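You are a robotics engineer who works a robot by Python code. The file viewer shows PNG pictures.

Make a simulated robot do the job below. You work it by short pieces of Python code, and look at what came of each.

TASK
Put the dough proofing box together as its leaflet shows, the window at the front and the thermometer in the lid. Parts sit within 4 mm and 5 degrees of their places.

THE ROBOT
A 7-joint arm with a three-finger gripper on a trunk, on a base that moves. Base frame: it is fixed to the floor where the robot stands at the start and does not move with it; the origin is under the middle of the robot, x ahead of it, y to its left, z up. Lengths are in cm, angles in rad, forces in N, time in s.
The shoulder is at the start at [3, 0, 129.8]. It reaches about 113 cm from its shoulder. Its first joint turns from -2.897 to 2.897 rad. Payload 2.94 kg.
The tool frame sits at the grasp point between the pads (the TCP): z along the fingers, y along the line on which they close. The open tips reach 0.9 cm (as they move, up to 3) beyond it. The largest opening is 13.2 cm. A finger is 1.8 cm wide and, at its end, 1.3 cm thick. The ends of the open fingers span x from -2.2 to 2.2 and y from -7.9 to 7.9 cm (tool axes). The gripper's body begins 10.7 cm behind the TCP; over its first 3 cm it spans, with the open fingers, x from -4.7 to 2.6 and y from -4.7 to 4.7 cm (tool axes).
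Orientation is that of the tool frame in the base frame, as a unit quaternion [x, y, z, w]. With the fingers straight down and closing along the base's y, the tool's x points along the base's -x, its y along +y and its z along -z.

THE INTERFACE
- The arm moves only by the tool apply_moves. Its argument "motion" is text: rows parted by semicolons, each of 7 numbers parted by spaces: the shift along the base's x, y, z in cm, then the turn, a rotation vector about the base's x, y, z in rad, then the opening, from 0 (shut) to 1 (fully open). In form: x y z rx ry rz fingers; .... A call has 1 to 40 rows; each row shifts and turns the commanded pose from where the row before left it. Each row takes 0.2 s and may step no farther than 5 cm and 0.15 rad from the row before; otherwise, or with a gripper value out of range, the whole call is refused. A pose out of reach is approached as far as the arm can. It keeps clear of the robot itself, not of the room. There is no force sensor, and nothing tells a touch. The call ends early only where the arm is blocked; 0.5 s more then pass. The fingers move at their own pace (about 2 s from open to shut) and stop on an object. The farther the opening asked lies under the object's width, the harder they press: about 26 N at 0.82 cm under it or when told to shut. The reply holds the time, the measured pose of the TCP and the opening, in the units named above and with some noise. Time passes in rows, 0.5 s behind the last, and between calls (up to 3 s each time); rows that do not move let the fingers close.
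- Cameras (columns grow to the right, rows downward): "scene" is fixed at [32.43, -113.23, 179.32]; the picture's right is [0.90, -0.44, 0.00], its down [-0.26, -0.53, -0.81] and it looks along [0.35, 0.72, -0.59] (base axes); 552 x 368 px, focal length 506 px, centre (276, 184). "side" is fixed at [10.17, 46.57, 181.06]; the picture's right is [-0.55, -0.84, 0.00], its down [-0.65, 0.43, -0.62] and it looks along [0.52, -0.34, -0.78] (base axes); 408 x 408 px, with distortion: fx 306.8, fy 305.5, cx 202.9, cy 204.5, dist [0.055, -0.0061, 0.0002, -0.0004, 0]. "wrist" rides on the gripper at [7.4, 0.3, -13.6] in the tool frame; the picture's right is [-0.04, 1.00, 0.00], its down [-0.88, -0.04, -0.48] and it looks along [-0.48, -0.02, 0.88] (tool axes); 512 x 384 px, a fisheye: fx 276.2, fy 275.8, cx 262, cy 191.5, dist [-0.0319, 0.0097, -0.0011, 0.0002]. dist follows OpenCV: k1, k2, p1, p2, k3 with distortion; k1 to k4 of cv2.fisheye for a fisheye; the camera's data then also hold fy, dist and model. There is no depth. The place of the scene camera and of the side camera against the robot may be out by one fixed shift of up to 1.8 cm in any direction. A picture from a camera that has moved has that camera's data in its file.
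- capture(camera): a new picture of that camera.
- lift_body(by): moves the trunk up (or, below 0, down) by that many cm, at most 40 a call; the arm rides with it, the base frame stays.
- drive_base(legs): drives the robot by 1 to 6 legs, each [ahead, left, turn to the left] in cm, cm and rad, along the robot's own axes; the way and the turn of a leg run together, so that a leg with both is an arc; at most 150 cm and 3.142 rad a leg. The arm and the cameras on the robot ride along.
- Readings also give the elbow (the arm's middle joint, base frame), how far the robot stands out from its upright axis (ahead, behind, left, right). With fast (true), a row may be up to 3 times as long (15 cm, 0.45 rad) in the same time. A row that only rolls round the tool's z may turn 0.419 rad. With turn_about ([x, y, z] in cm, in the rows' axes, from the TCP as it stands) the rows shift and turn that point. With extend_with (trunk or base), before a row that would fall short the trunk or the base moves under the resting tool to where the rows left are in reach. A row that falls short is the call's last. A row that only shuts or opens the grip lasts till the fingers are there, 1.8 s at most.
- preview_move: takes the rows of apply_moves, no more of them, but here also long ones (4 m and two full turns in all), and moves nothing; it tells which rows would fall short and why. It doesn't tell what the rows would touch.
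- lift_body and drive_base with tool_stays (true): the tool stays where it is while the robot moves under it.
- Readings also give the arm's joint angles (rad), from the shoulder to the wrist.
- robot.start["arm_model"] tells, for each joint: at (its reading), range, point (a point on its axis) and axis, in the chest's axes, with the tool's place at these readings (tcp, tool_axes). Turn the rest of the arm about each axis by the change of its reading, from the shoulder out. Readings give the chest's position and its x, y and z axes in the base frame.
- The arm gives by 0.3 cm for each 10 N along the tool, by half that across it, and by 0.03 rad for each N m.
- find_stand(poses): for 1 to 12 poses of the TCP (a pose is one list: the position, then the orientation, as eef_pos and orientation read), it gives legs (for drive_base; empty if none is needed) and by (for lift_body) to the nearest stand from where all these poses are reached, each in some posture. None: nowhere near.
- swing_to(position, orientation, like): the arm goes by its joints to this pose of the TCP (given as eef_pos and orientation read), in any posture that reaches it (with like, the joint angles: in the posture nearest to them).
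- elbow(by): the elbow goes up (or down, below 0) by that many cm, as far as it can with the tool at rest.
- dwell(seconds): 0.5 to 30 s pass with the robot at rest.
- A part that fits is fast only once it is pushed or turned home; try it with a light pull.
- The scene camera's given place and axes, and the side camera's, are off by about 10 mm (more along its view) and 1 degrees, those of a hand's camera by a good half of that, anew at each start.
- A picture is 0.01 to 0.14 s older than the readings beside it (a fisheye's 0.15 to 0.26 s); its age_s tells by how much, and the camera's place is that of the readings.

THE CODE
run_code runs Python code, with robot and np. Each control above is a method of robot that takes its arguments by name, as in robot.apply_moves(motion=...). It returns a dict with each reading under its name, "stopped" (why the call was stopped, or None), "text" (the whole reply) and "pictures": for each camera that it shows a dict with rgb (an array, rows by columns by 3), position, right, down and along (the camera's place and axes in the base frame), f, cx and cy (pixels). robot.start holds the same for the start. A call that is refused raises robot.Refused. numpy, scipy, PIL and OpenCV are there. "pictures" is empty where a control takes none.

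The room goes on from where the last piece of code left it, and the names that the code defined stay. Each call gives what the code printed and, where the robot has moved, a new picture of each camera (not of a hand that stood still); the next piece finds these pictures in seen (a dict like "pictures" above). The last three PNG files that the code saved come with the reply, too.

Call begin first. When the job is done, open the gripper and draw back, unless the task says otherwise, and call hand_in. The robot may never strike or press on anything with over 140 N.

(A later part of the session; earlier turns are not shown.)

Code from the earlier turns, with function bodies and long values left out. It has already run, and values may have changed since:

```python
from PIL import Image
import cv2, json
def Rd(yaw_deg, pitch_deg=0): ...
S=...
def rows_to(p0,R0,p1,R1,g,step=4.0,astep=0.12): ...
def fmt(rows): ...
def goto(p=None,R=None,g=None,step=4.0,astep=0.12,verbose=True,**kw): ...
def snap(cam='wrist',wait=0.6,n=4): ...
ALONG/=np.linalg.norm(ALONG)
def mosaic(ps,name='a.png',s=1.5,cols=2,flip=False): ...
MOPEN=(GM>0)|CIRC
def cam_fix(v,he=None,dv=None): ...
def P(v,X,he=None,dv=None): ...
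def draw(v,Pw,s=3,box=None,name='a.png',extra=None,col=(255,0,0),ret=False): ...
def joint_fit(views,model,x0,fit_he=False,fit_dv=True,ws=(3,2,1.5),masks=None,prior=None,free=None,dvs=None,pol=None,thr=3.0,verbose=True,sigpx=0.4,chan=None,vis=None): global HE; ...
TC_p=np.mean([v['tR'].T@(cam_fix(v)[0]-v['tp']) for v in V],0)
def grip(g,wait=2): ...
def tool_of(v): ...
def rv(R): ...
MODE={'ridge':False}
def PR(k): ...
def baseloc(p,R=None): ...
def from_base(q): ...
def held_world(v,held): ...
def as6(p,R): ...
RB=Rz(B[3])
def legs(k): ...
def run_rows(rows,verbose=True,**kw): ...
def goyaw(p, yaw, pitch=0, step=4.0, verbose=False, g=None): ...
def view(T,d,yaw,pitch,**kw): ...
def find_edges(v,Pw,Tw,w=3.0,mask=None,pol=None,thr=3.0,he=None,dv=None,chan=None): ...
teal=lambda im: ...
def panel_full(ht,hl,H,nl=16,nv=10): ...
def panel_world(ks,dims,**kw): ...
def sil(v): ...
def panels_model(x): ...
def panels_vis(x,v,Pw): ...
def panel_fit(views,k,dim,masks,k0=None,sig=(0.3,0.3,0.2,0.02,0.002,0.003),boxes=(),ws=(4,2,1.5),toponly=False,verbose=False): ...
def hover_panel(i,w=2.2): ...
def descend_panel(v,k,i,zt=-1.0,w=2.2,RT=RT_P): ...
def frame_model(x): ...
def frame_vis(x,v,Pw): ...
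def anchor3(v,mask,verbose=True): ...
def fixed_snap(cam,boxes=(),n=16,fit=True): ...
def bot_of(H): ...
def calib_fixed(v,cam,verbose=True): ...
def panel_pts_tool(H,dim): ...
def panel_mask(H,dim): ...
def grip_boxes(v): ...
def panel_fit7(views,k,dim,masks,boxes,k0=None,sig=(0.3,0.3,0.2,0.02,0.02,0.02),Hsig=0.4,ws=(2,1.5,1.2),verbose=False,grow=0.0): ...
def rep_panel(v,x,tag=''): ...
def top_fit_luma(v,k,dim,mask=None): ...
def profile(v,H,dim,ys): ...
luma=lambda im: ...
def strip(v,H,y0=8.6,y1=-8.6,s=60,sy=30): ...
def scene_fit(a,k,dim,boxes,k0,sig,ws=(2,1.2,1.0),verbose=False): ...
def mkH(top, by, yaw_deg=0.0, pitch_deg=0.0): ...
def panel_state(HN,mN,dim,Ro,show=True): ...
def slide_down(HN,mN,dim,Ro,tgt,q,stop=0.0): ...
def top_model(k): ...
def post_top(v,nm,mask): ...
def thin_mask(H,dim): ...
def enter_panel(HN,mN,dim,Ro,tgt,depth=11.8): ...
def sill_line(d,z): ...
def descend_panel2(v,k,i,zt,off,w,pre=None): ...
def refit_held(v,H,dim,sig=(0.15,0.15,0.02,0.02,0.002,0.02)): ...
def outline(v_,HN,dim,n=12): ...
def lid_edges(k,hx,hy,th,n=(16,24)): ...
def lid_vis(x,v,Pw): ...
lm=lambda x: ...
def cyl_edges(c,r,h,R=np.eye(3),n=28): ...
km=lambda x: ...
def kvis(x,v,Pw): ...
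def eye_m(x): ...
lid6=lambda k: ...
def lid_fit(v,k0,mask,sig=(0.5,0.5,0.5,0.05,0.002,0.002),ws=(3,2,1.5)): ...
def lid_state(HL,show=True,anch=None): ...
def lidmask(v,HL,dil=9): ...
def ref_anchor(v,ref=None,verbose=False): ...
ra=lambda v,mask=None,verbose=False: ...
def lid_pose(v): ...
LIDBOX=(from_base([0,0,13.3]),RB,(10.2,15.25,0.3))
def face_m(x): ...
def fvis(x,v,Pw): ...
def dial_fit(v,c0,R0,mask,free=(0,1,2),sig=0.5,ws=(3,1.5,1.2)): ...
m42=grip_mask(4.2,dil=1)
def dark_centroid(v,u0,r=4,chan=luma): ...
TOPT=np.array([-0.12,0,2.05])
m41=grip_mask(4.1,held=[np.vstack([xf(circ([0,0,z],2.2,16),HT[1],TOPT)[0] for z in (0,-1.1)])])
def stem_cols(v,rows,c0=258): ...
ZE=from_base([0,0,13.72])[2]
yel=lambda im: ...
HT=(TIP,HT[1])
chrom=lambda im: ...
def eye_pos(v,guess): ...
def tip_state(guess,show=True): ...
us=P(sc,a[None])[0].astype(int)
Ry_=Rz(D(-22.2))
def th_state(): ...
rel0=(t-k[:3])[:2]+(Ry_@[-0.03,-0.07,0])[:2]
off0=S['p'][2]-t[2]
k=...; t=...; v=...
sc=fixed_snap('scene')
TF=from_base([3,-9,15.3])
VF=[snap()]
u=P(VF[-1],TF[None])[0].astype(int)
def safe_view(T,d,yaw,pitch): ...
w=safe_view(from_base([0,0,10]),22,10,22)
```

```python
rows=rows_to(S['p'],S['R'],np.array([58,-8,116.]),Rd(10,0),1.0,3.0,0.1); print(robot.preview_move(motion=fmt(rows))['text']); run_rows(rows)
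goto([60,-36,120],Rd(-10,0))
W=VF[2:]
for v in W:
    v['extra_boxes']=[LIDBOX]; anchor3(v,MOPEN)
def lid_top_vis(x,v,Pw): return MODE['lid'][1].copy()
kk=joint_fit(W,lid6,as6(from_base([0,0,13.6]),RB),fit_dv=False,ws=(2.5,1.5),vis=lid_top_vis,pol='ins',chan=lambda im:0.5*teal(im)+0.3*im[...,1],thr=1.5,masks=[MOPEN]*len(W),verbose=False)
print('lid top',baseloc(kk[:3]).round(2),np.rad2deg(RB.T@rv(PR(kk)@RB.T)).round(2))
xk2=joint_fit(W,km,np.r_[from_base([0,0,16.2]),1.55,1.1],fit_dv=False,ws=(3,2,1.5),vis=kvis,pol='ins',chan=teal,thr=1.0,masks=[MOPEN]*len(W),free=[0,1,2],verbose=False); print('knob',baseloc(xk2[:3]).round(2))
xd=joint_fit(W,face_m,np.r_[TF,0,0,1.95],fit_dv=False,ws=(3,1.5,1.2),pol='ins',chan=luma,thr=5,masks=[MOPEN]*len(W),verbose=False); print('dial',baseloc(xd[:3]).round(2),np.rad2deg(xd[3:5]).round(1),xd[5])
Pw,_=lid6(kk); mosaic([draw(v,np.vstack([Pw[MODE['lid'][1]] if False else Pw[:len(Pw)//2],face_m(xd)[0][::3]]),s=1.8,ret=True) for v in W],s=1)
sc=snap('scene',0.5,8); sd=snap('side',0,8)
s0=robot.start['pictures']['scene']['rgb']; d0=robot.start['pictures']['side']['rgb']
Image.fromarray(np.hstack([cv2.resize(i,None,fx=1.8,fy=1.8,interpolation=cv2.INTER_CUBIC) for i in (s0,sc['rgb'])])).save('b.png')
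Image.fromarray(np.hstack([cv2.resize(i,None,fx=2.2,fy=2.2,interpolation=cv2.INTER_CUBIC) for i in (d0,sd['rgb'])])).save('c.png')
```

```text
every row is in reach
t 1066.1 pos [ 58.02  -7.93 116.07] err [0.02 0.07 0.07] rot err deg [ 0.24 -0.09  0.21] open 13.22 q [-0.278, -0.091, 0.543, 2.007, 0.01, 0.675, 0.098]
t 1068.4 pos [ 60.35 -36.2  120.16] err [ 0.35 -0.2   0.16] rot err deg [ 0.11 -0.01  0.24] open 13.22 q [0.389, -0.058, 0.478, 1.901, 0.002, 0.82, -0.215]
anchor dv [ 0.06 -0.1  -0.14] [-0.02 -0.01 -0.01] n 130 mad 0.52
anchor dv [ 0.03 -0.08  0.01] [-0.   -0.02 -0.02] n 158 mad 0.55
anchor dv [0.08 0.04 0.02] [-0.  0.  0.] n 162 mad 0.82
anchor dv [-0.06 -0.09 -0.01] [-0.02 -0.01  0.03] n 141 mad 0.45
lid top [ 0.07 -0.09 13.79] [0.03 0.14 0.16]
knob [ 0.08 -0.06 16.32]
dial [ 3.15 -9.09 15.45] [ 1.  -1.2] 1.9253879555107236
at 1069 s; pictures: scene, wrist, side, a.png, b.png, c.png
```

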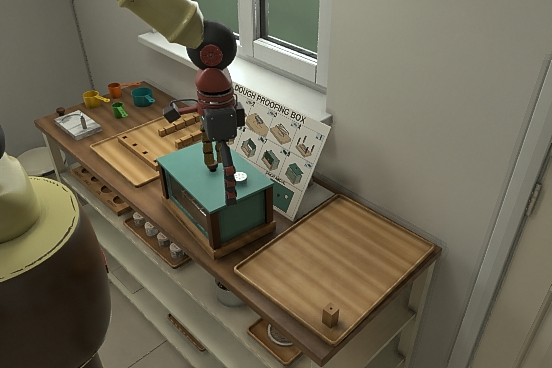

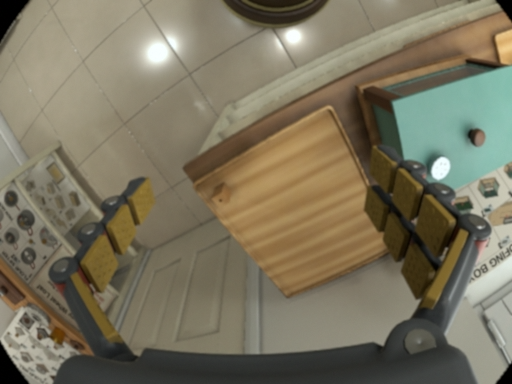

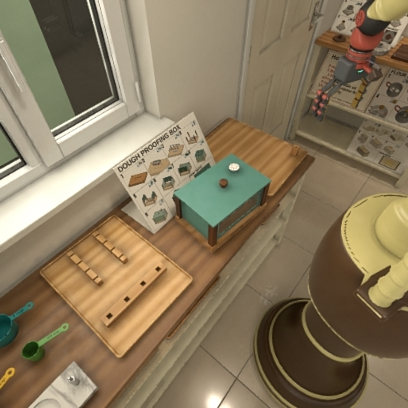

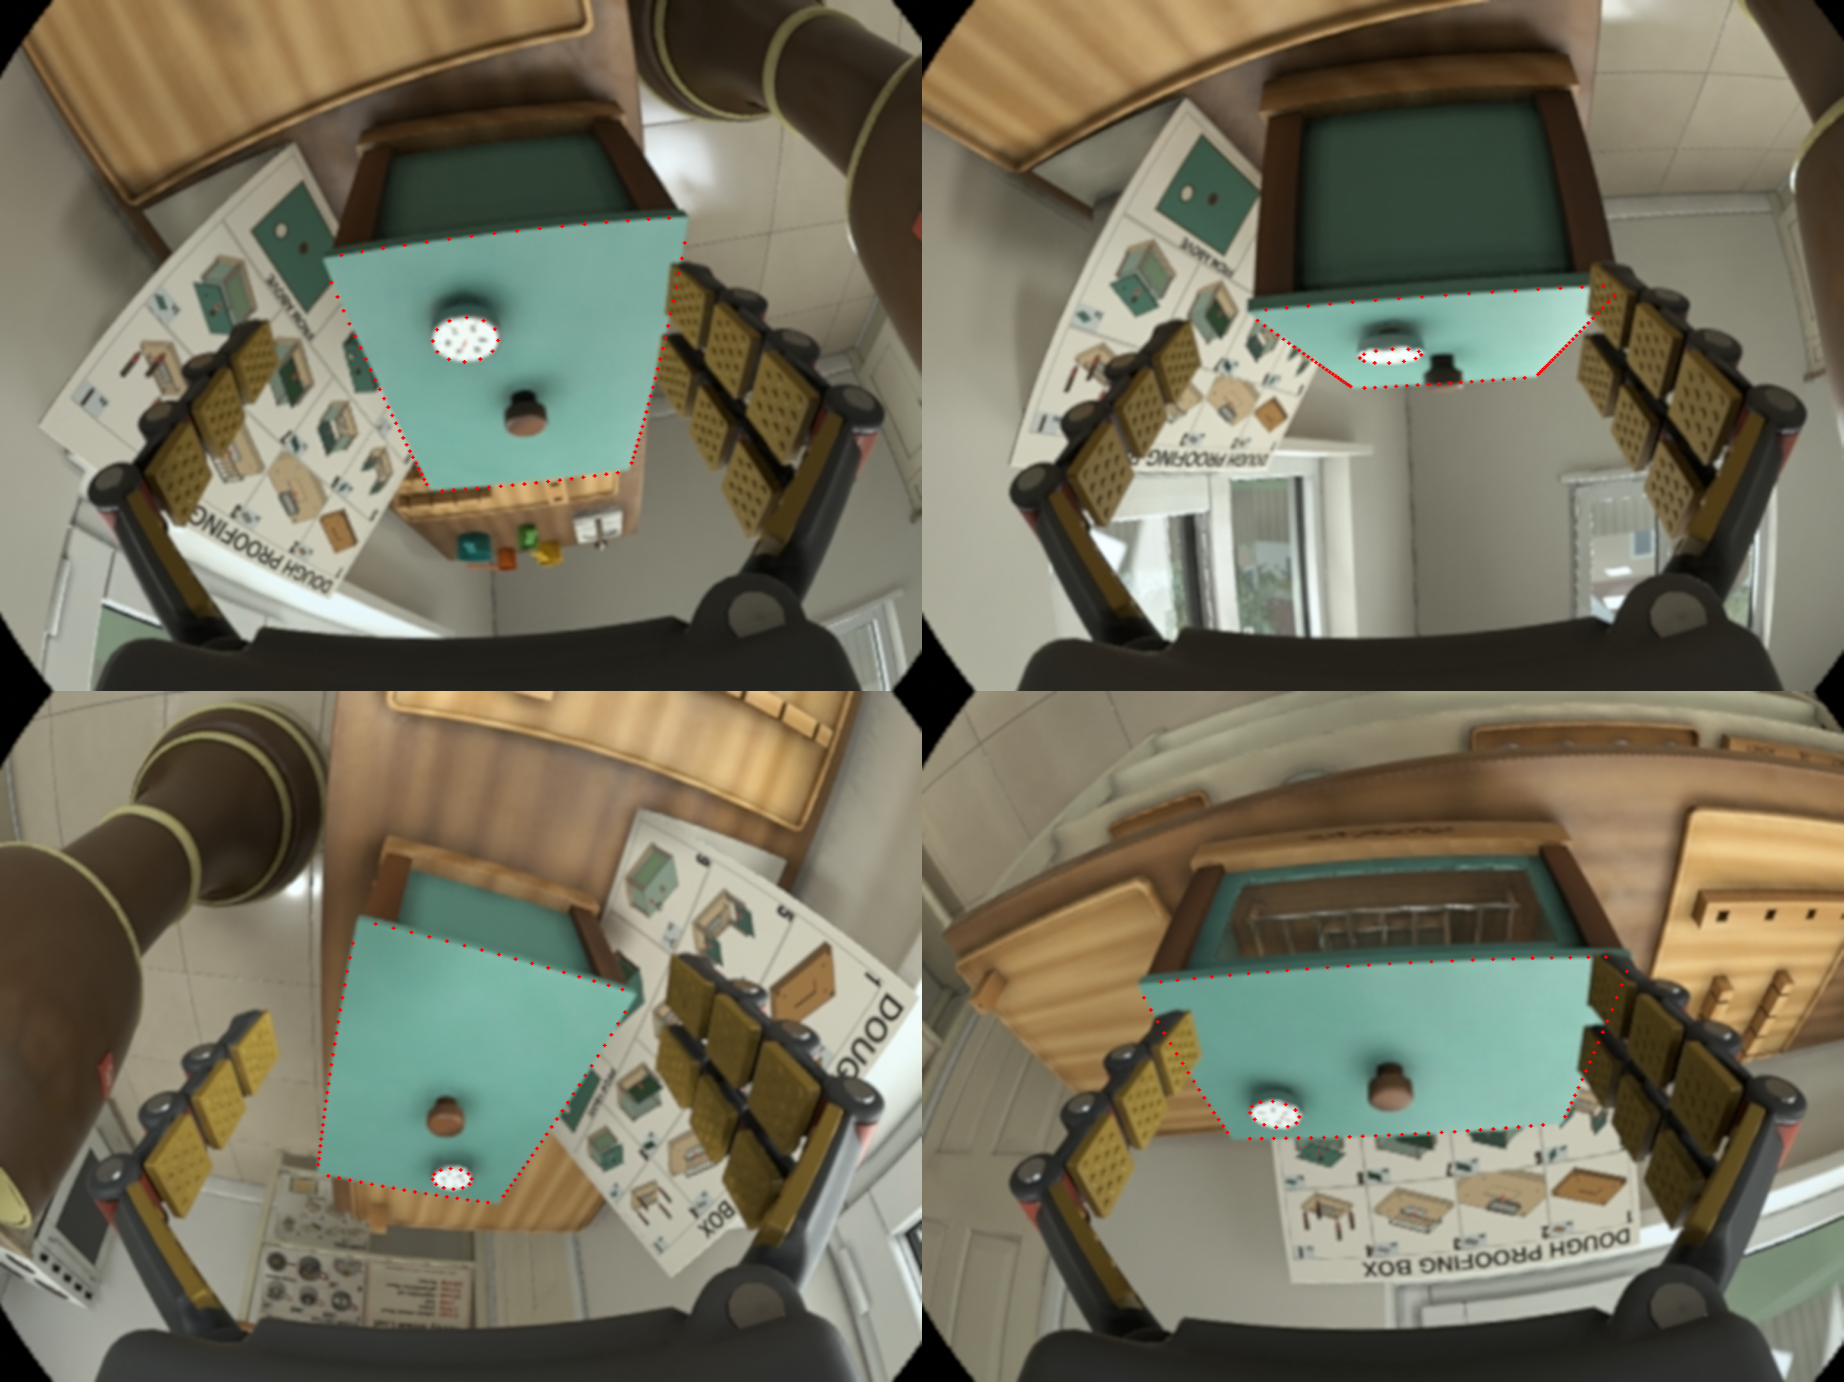

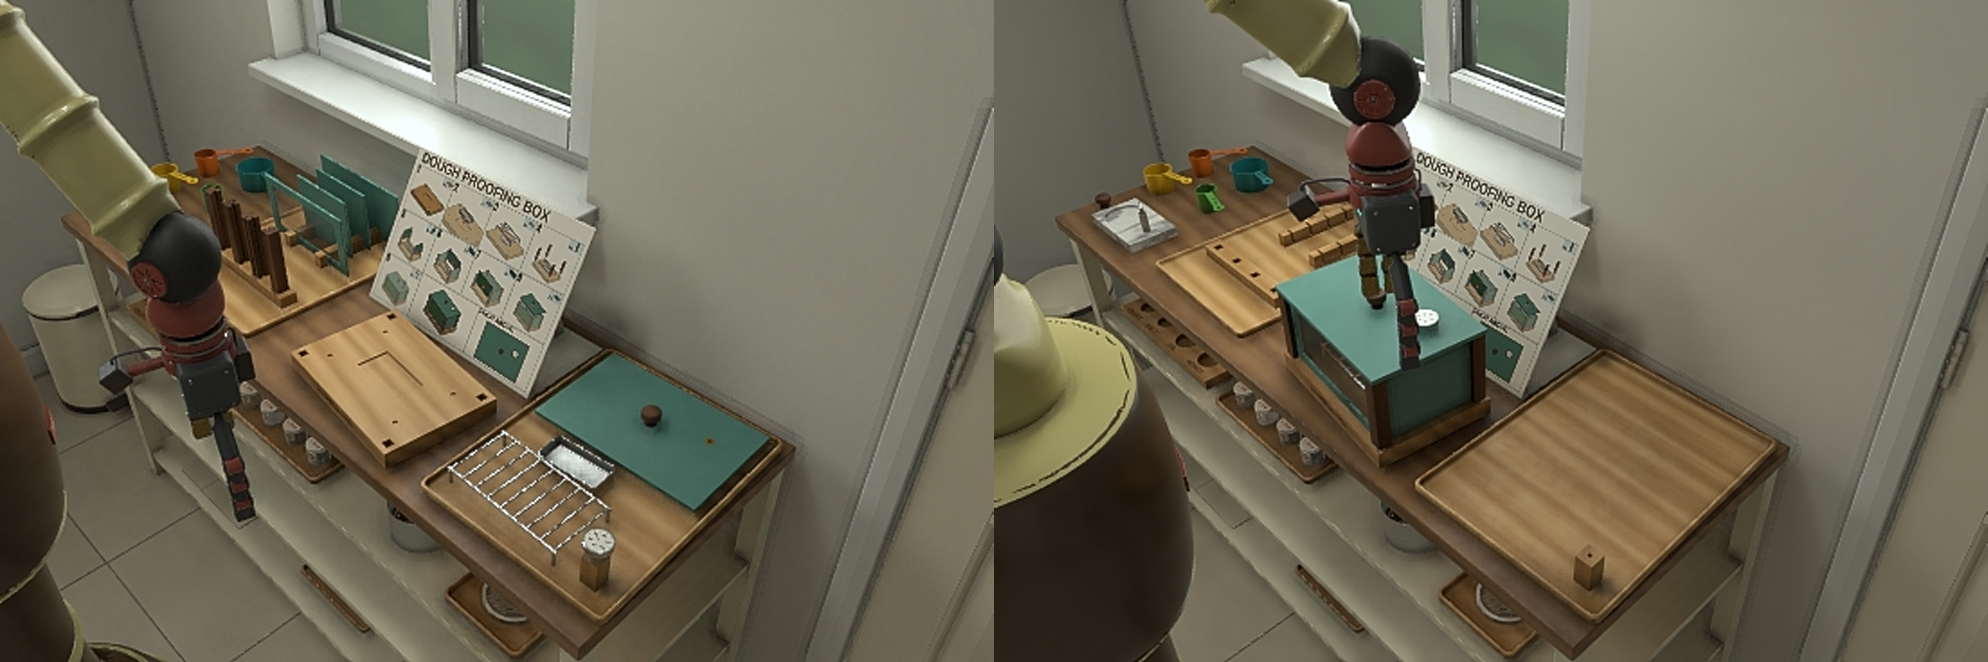

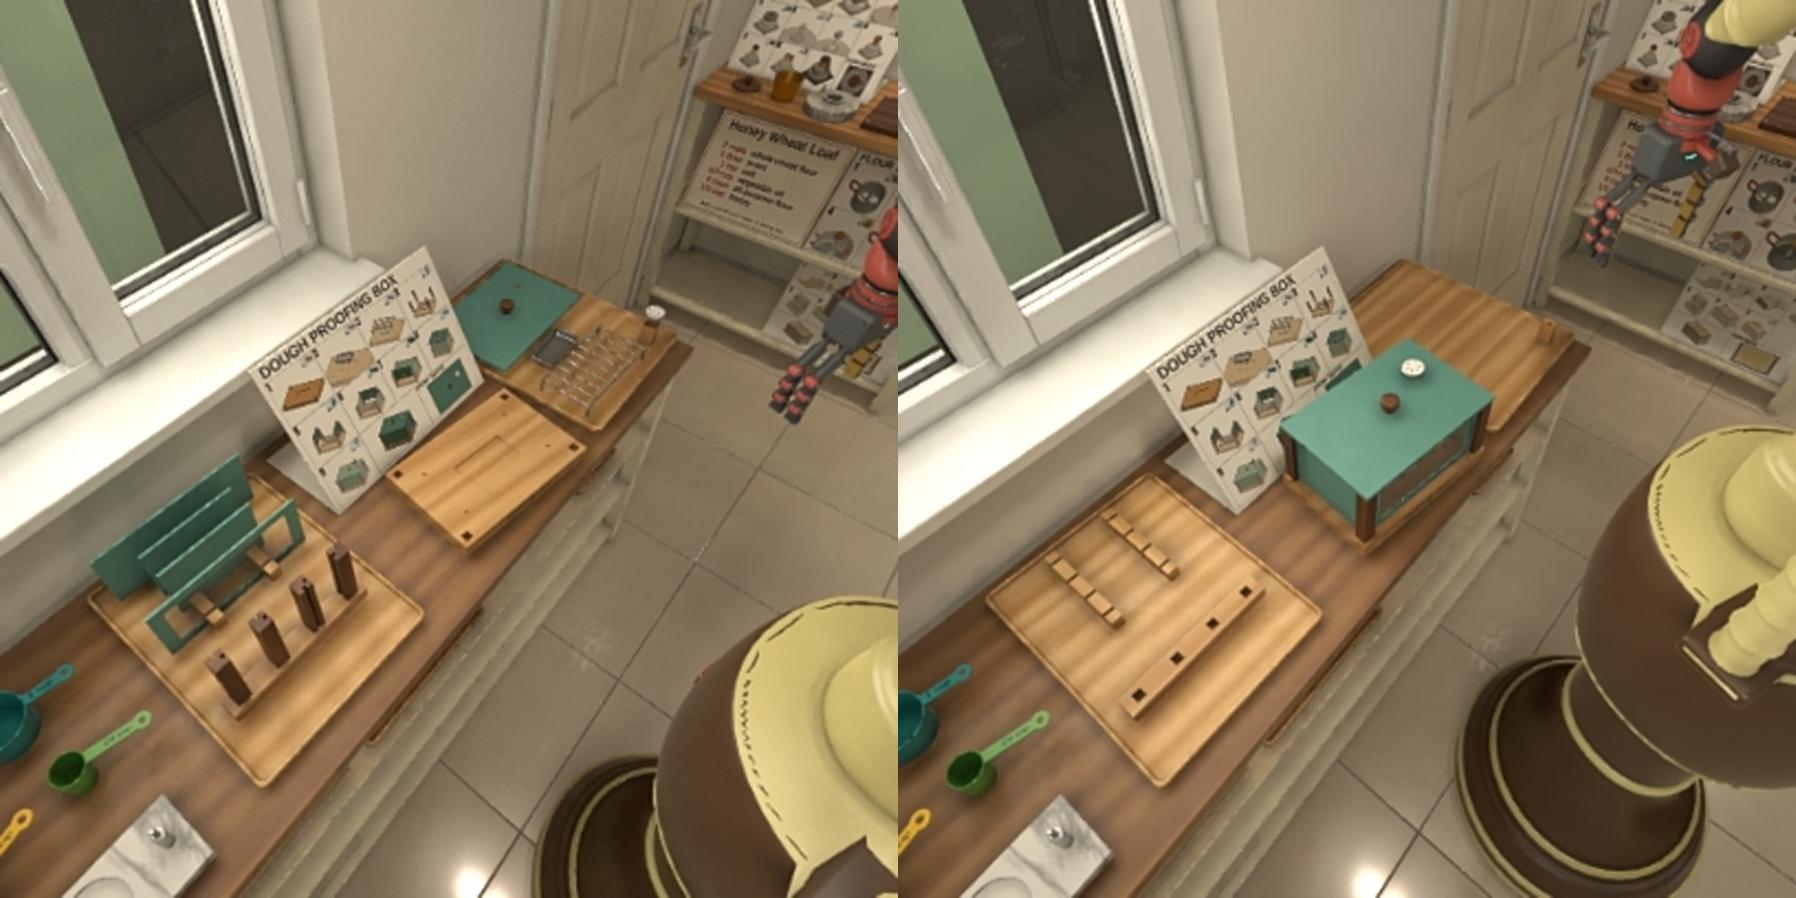

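```python
goyaw([76,-30,112],95,10)
R=Rd(100,52); cam=from_base([1.0,-15-23,13.1]); p=cam-R@TC_p
print(p,baseloc(p))
rows=rows_to(S['p'],S['R'],p+[0,0,8],R,1.0,3.0,0.1); rows+=rows_to(p+[0,0,8],R,p,R,1.0,2.0,0.1)
t=robot.preview_move(motion=fmt(rows))['text']; print(t)
if 'every row is in reach' in t:
    run_rows(rows); vl=snap(n=8); vl['extra_boxes']=[LIDBOX]; anchor3(vl,MOPEN); print(baseloc(cam_fix(vl)[0]))
    ims=[]
    for sx in (1,-1):
        X=np.array([from_base([sx*10.35,-15.25,z]) for z in (13.0,13.6)]); u=P(vl,X)[0].astype(int)
        ims.append(draw(vl,X,s=16,box=(u[0]-28,u[1]-24,u[0]+28,u[1]+24),ret=True))
    Image.fromarray(np.hstack(ims)).save('a.png'); draw(vl,None,s=5,box=(100,60,420,260),name='b.png')
```

```text
[ 75.494 -22.217  92.935] [  1.376 -22.814  10.443]
every row is in reach
t 1076.0 pos [ 75.38 -22.    93.  ] err [-0.114  0.217  0.065] rot err deg [ 0.04  0.03 -0.06] open 13.22 q [0.374, 0.866, 0.565, 1.175, 0.798, 1.243, -2.667]
anchor dv [ 0.09  0.   -0.04] [-0.   -0.01 -0.02] n 167 mad 0.7
[  1.138 -37.809  13.071]
at 1077 s; pictures: scene, wrist, side, a.png, b.png
```

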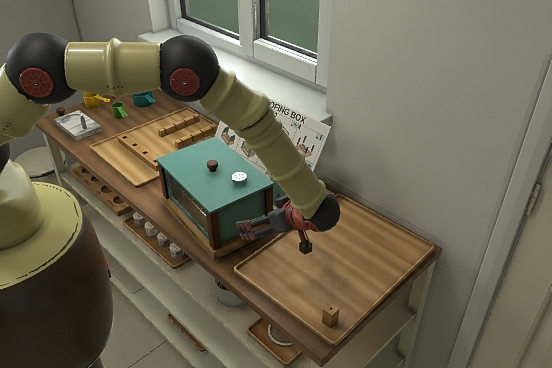

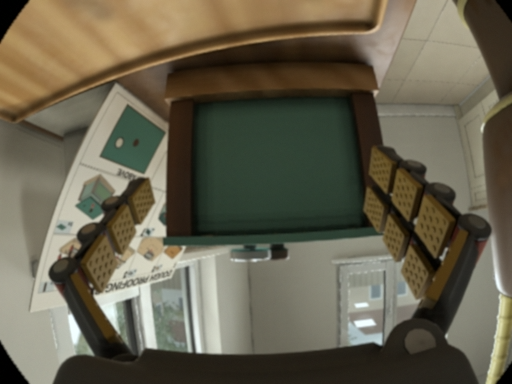

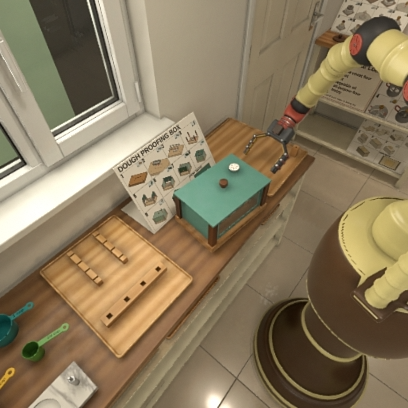

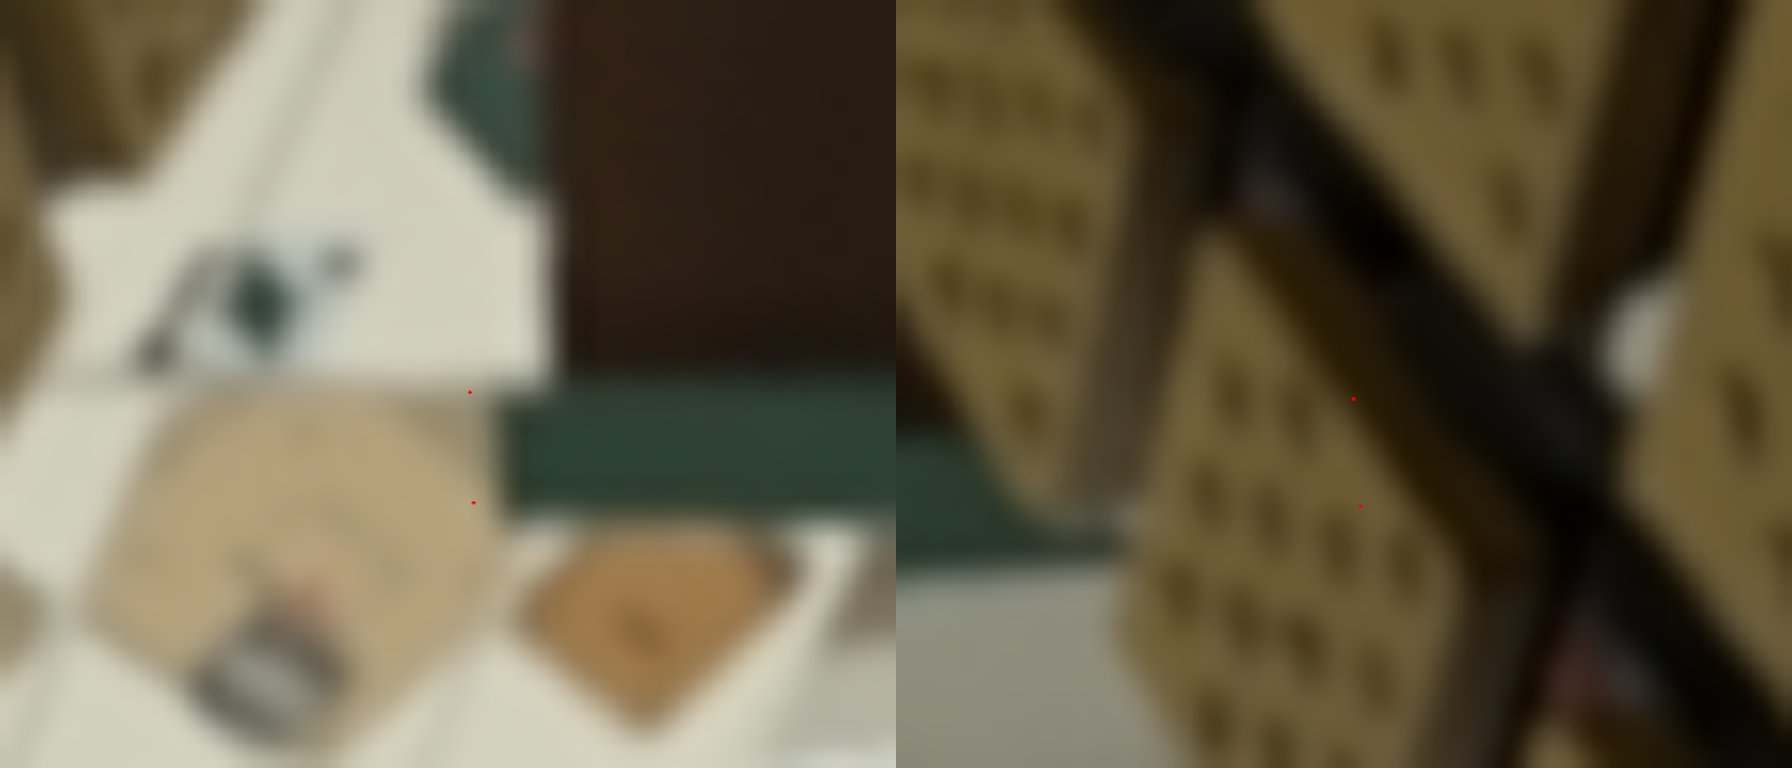

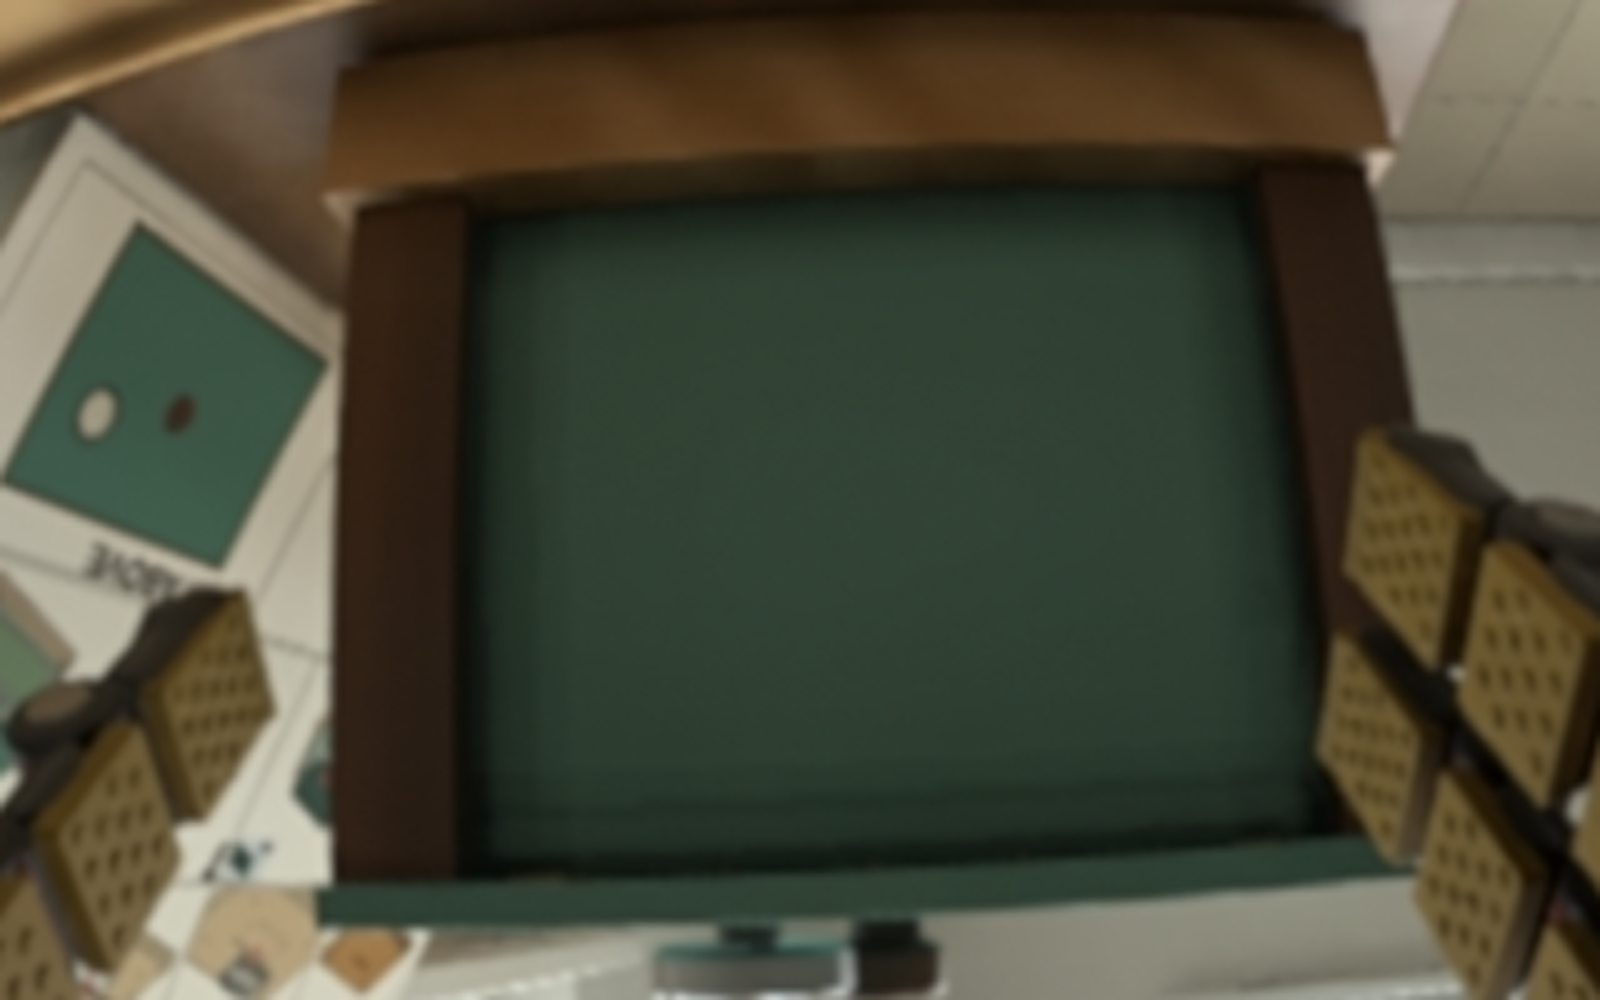

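```python
goto(S['p']+[0,-5,6],step=2); goto(S['p']+[0,-3,12],step=3); goyaw([66,-42,120],20,0)
S['last']=robot.dwell(seconds=2); print(S['last']['eef_pos'],S['last']['opening'])
sc=snap('scene',0,8); draw(sc,None,s=7,box=(140,120,300,275))
```

```text
t 1078.0 pos [ 75.73 -27.01  99.07] err [0.236 0.207 0.135] rot err deg [ 0.04  0.03 -0.06] open 13.22 q [0.443, 0.796, 0.527, 1.185, 0.728, 1.337, -2.627]
t 1079.4 pos [ 75.48 -29.92 111.03] err [-0.014  0.297  0.095] rot err deg [-0.03 -0.05 -0.09] open 13.22 q [0.485, 0.639, 0.473, 1.236, 0.681, 1.477, -2.539]
[65.81, -42.14, 120.06] 13.22
at 1085 s; pictures: scene, wrist, side, a.png
```

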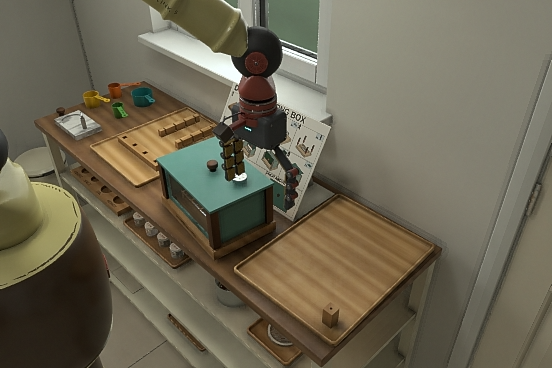

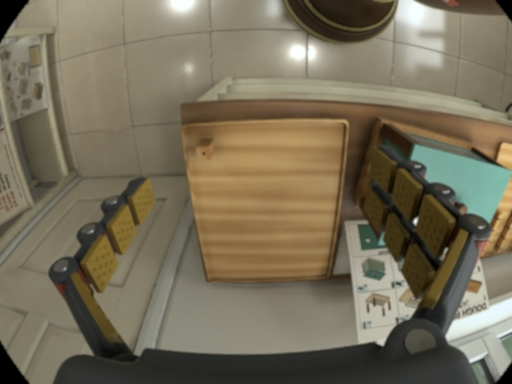

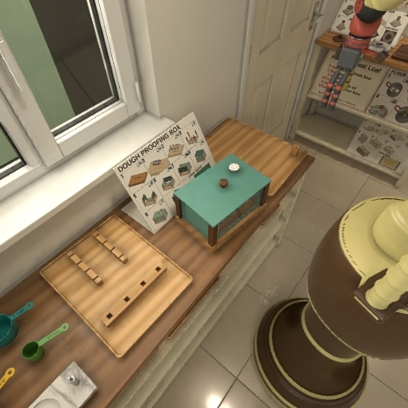

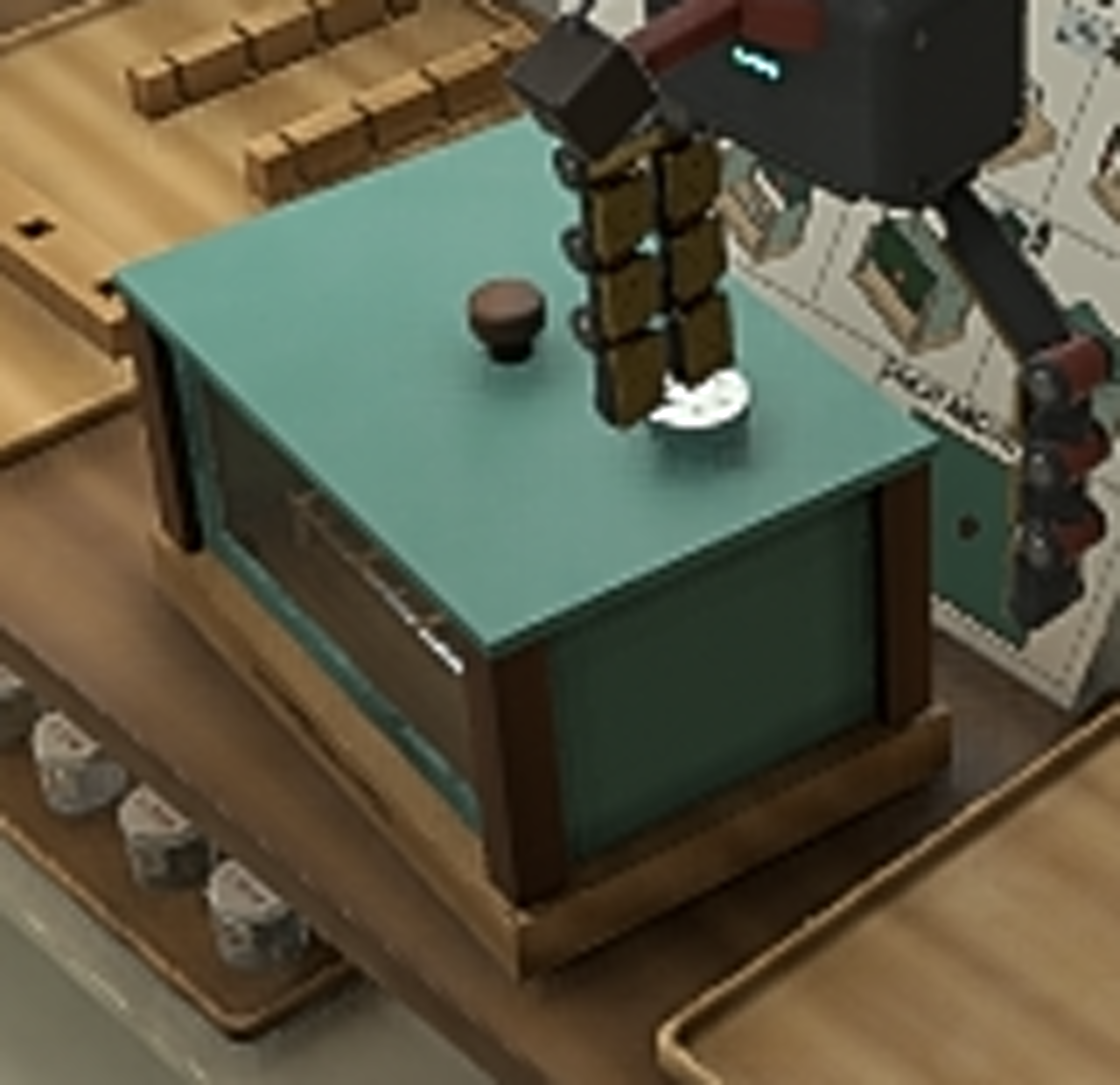

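Request:
hand_in()

```text
Handed in.
```

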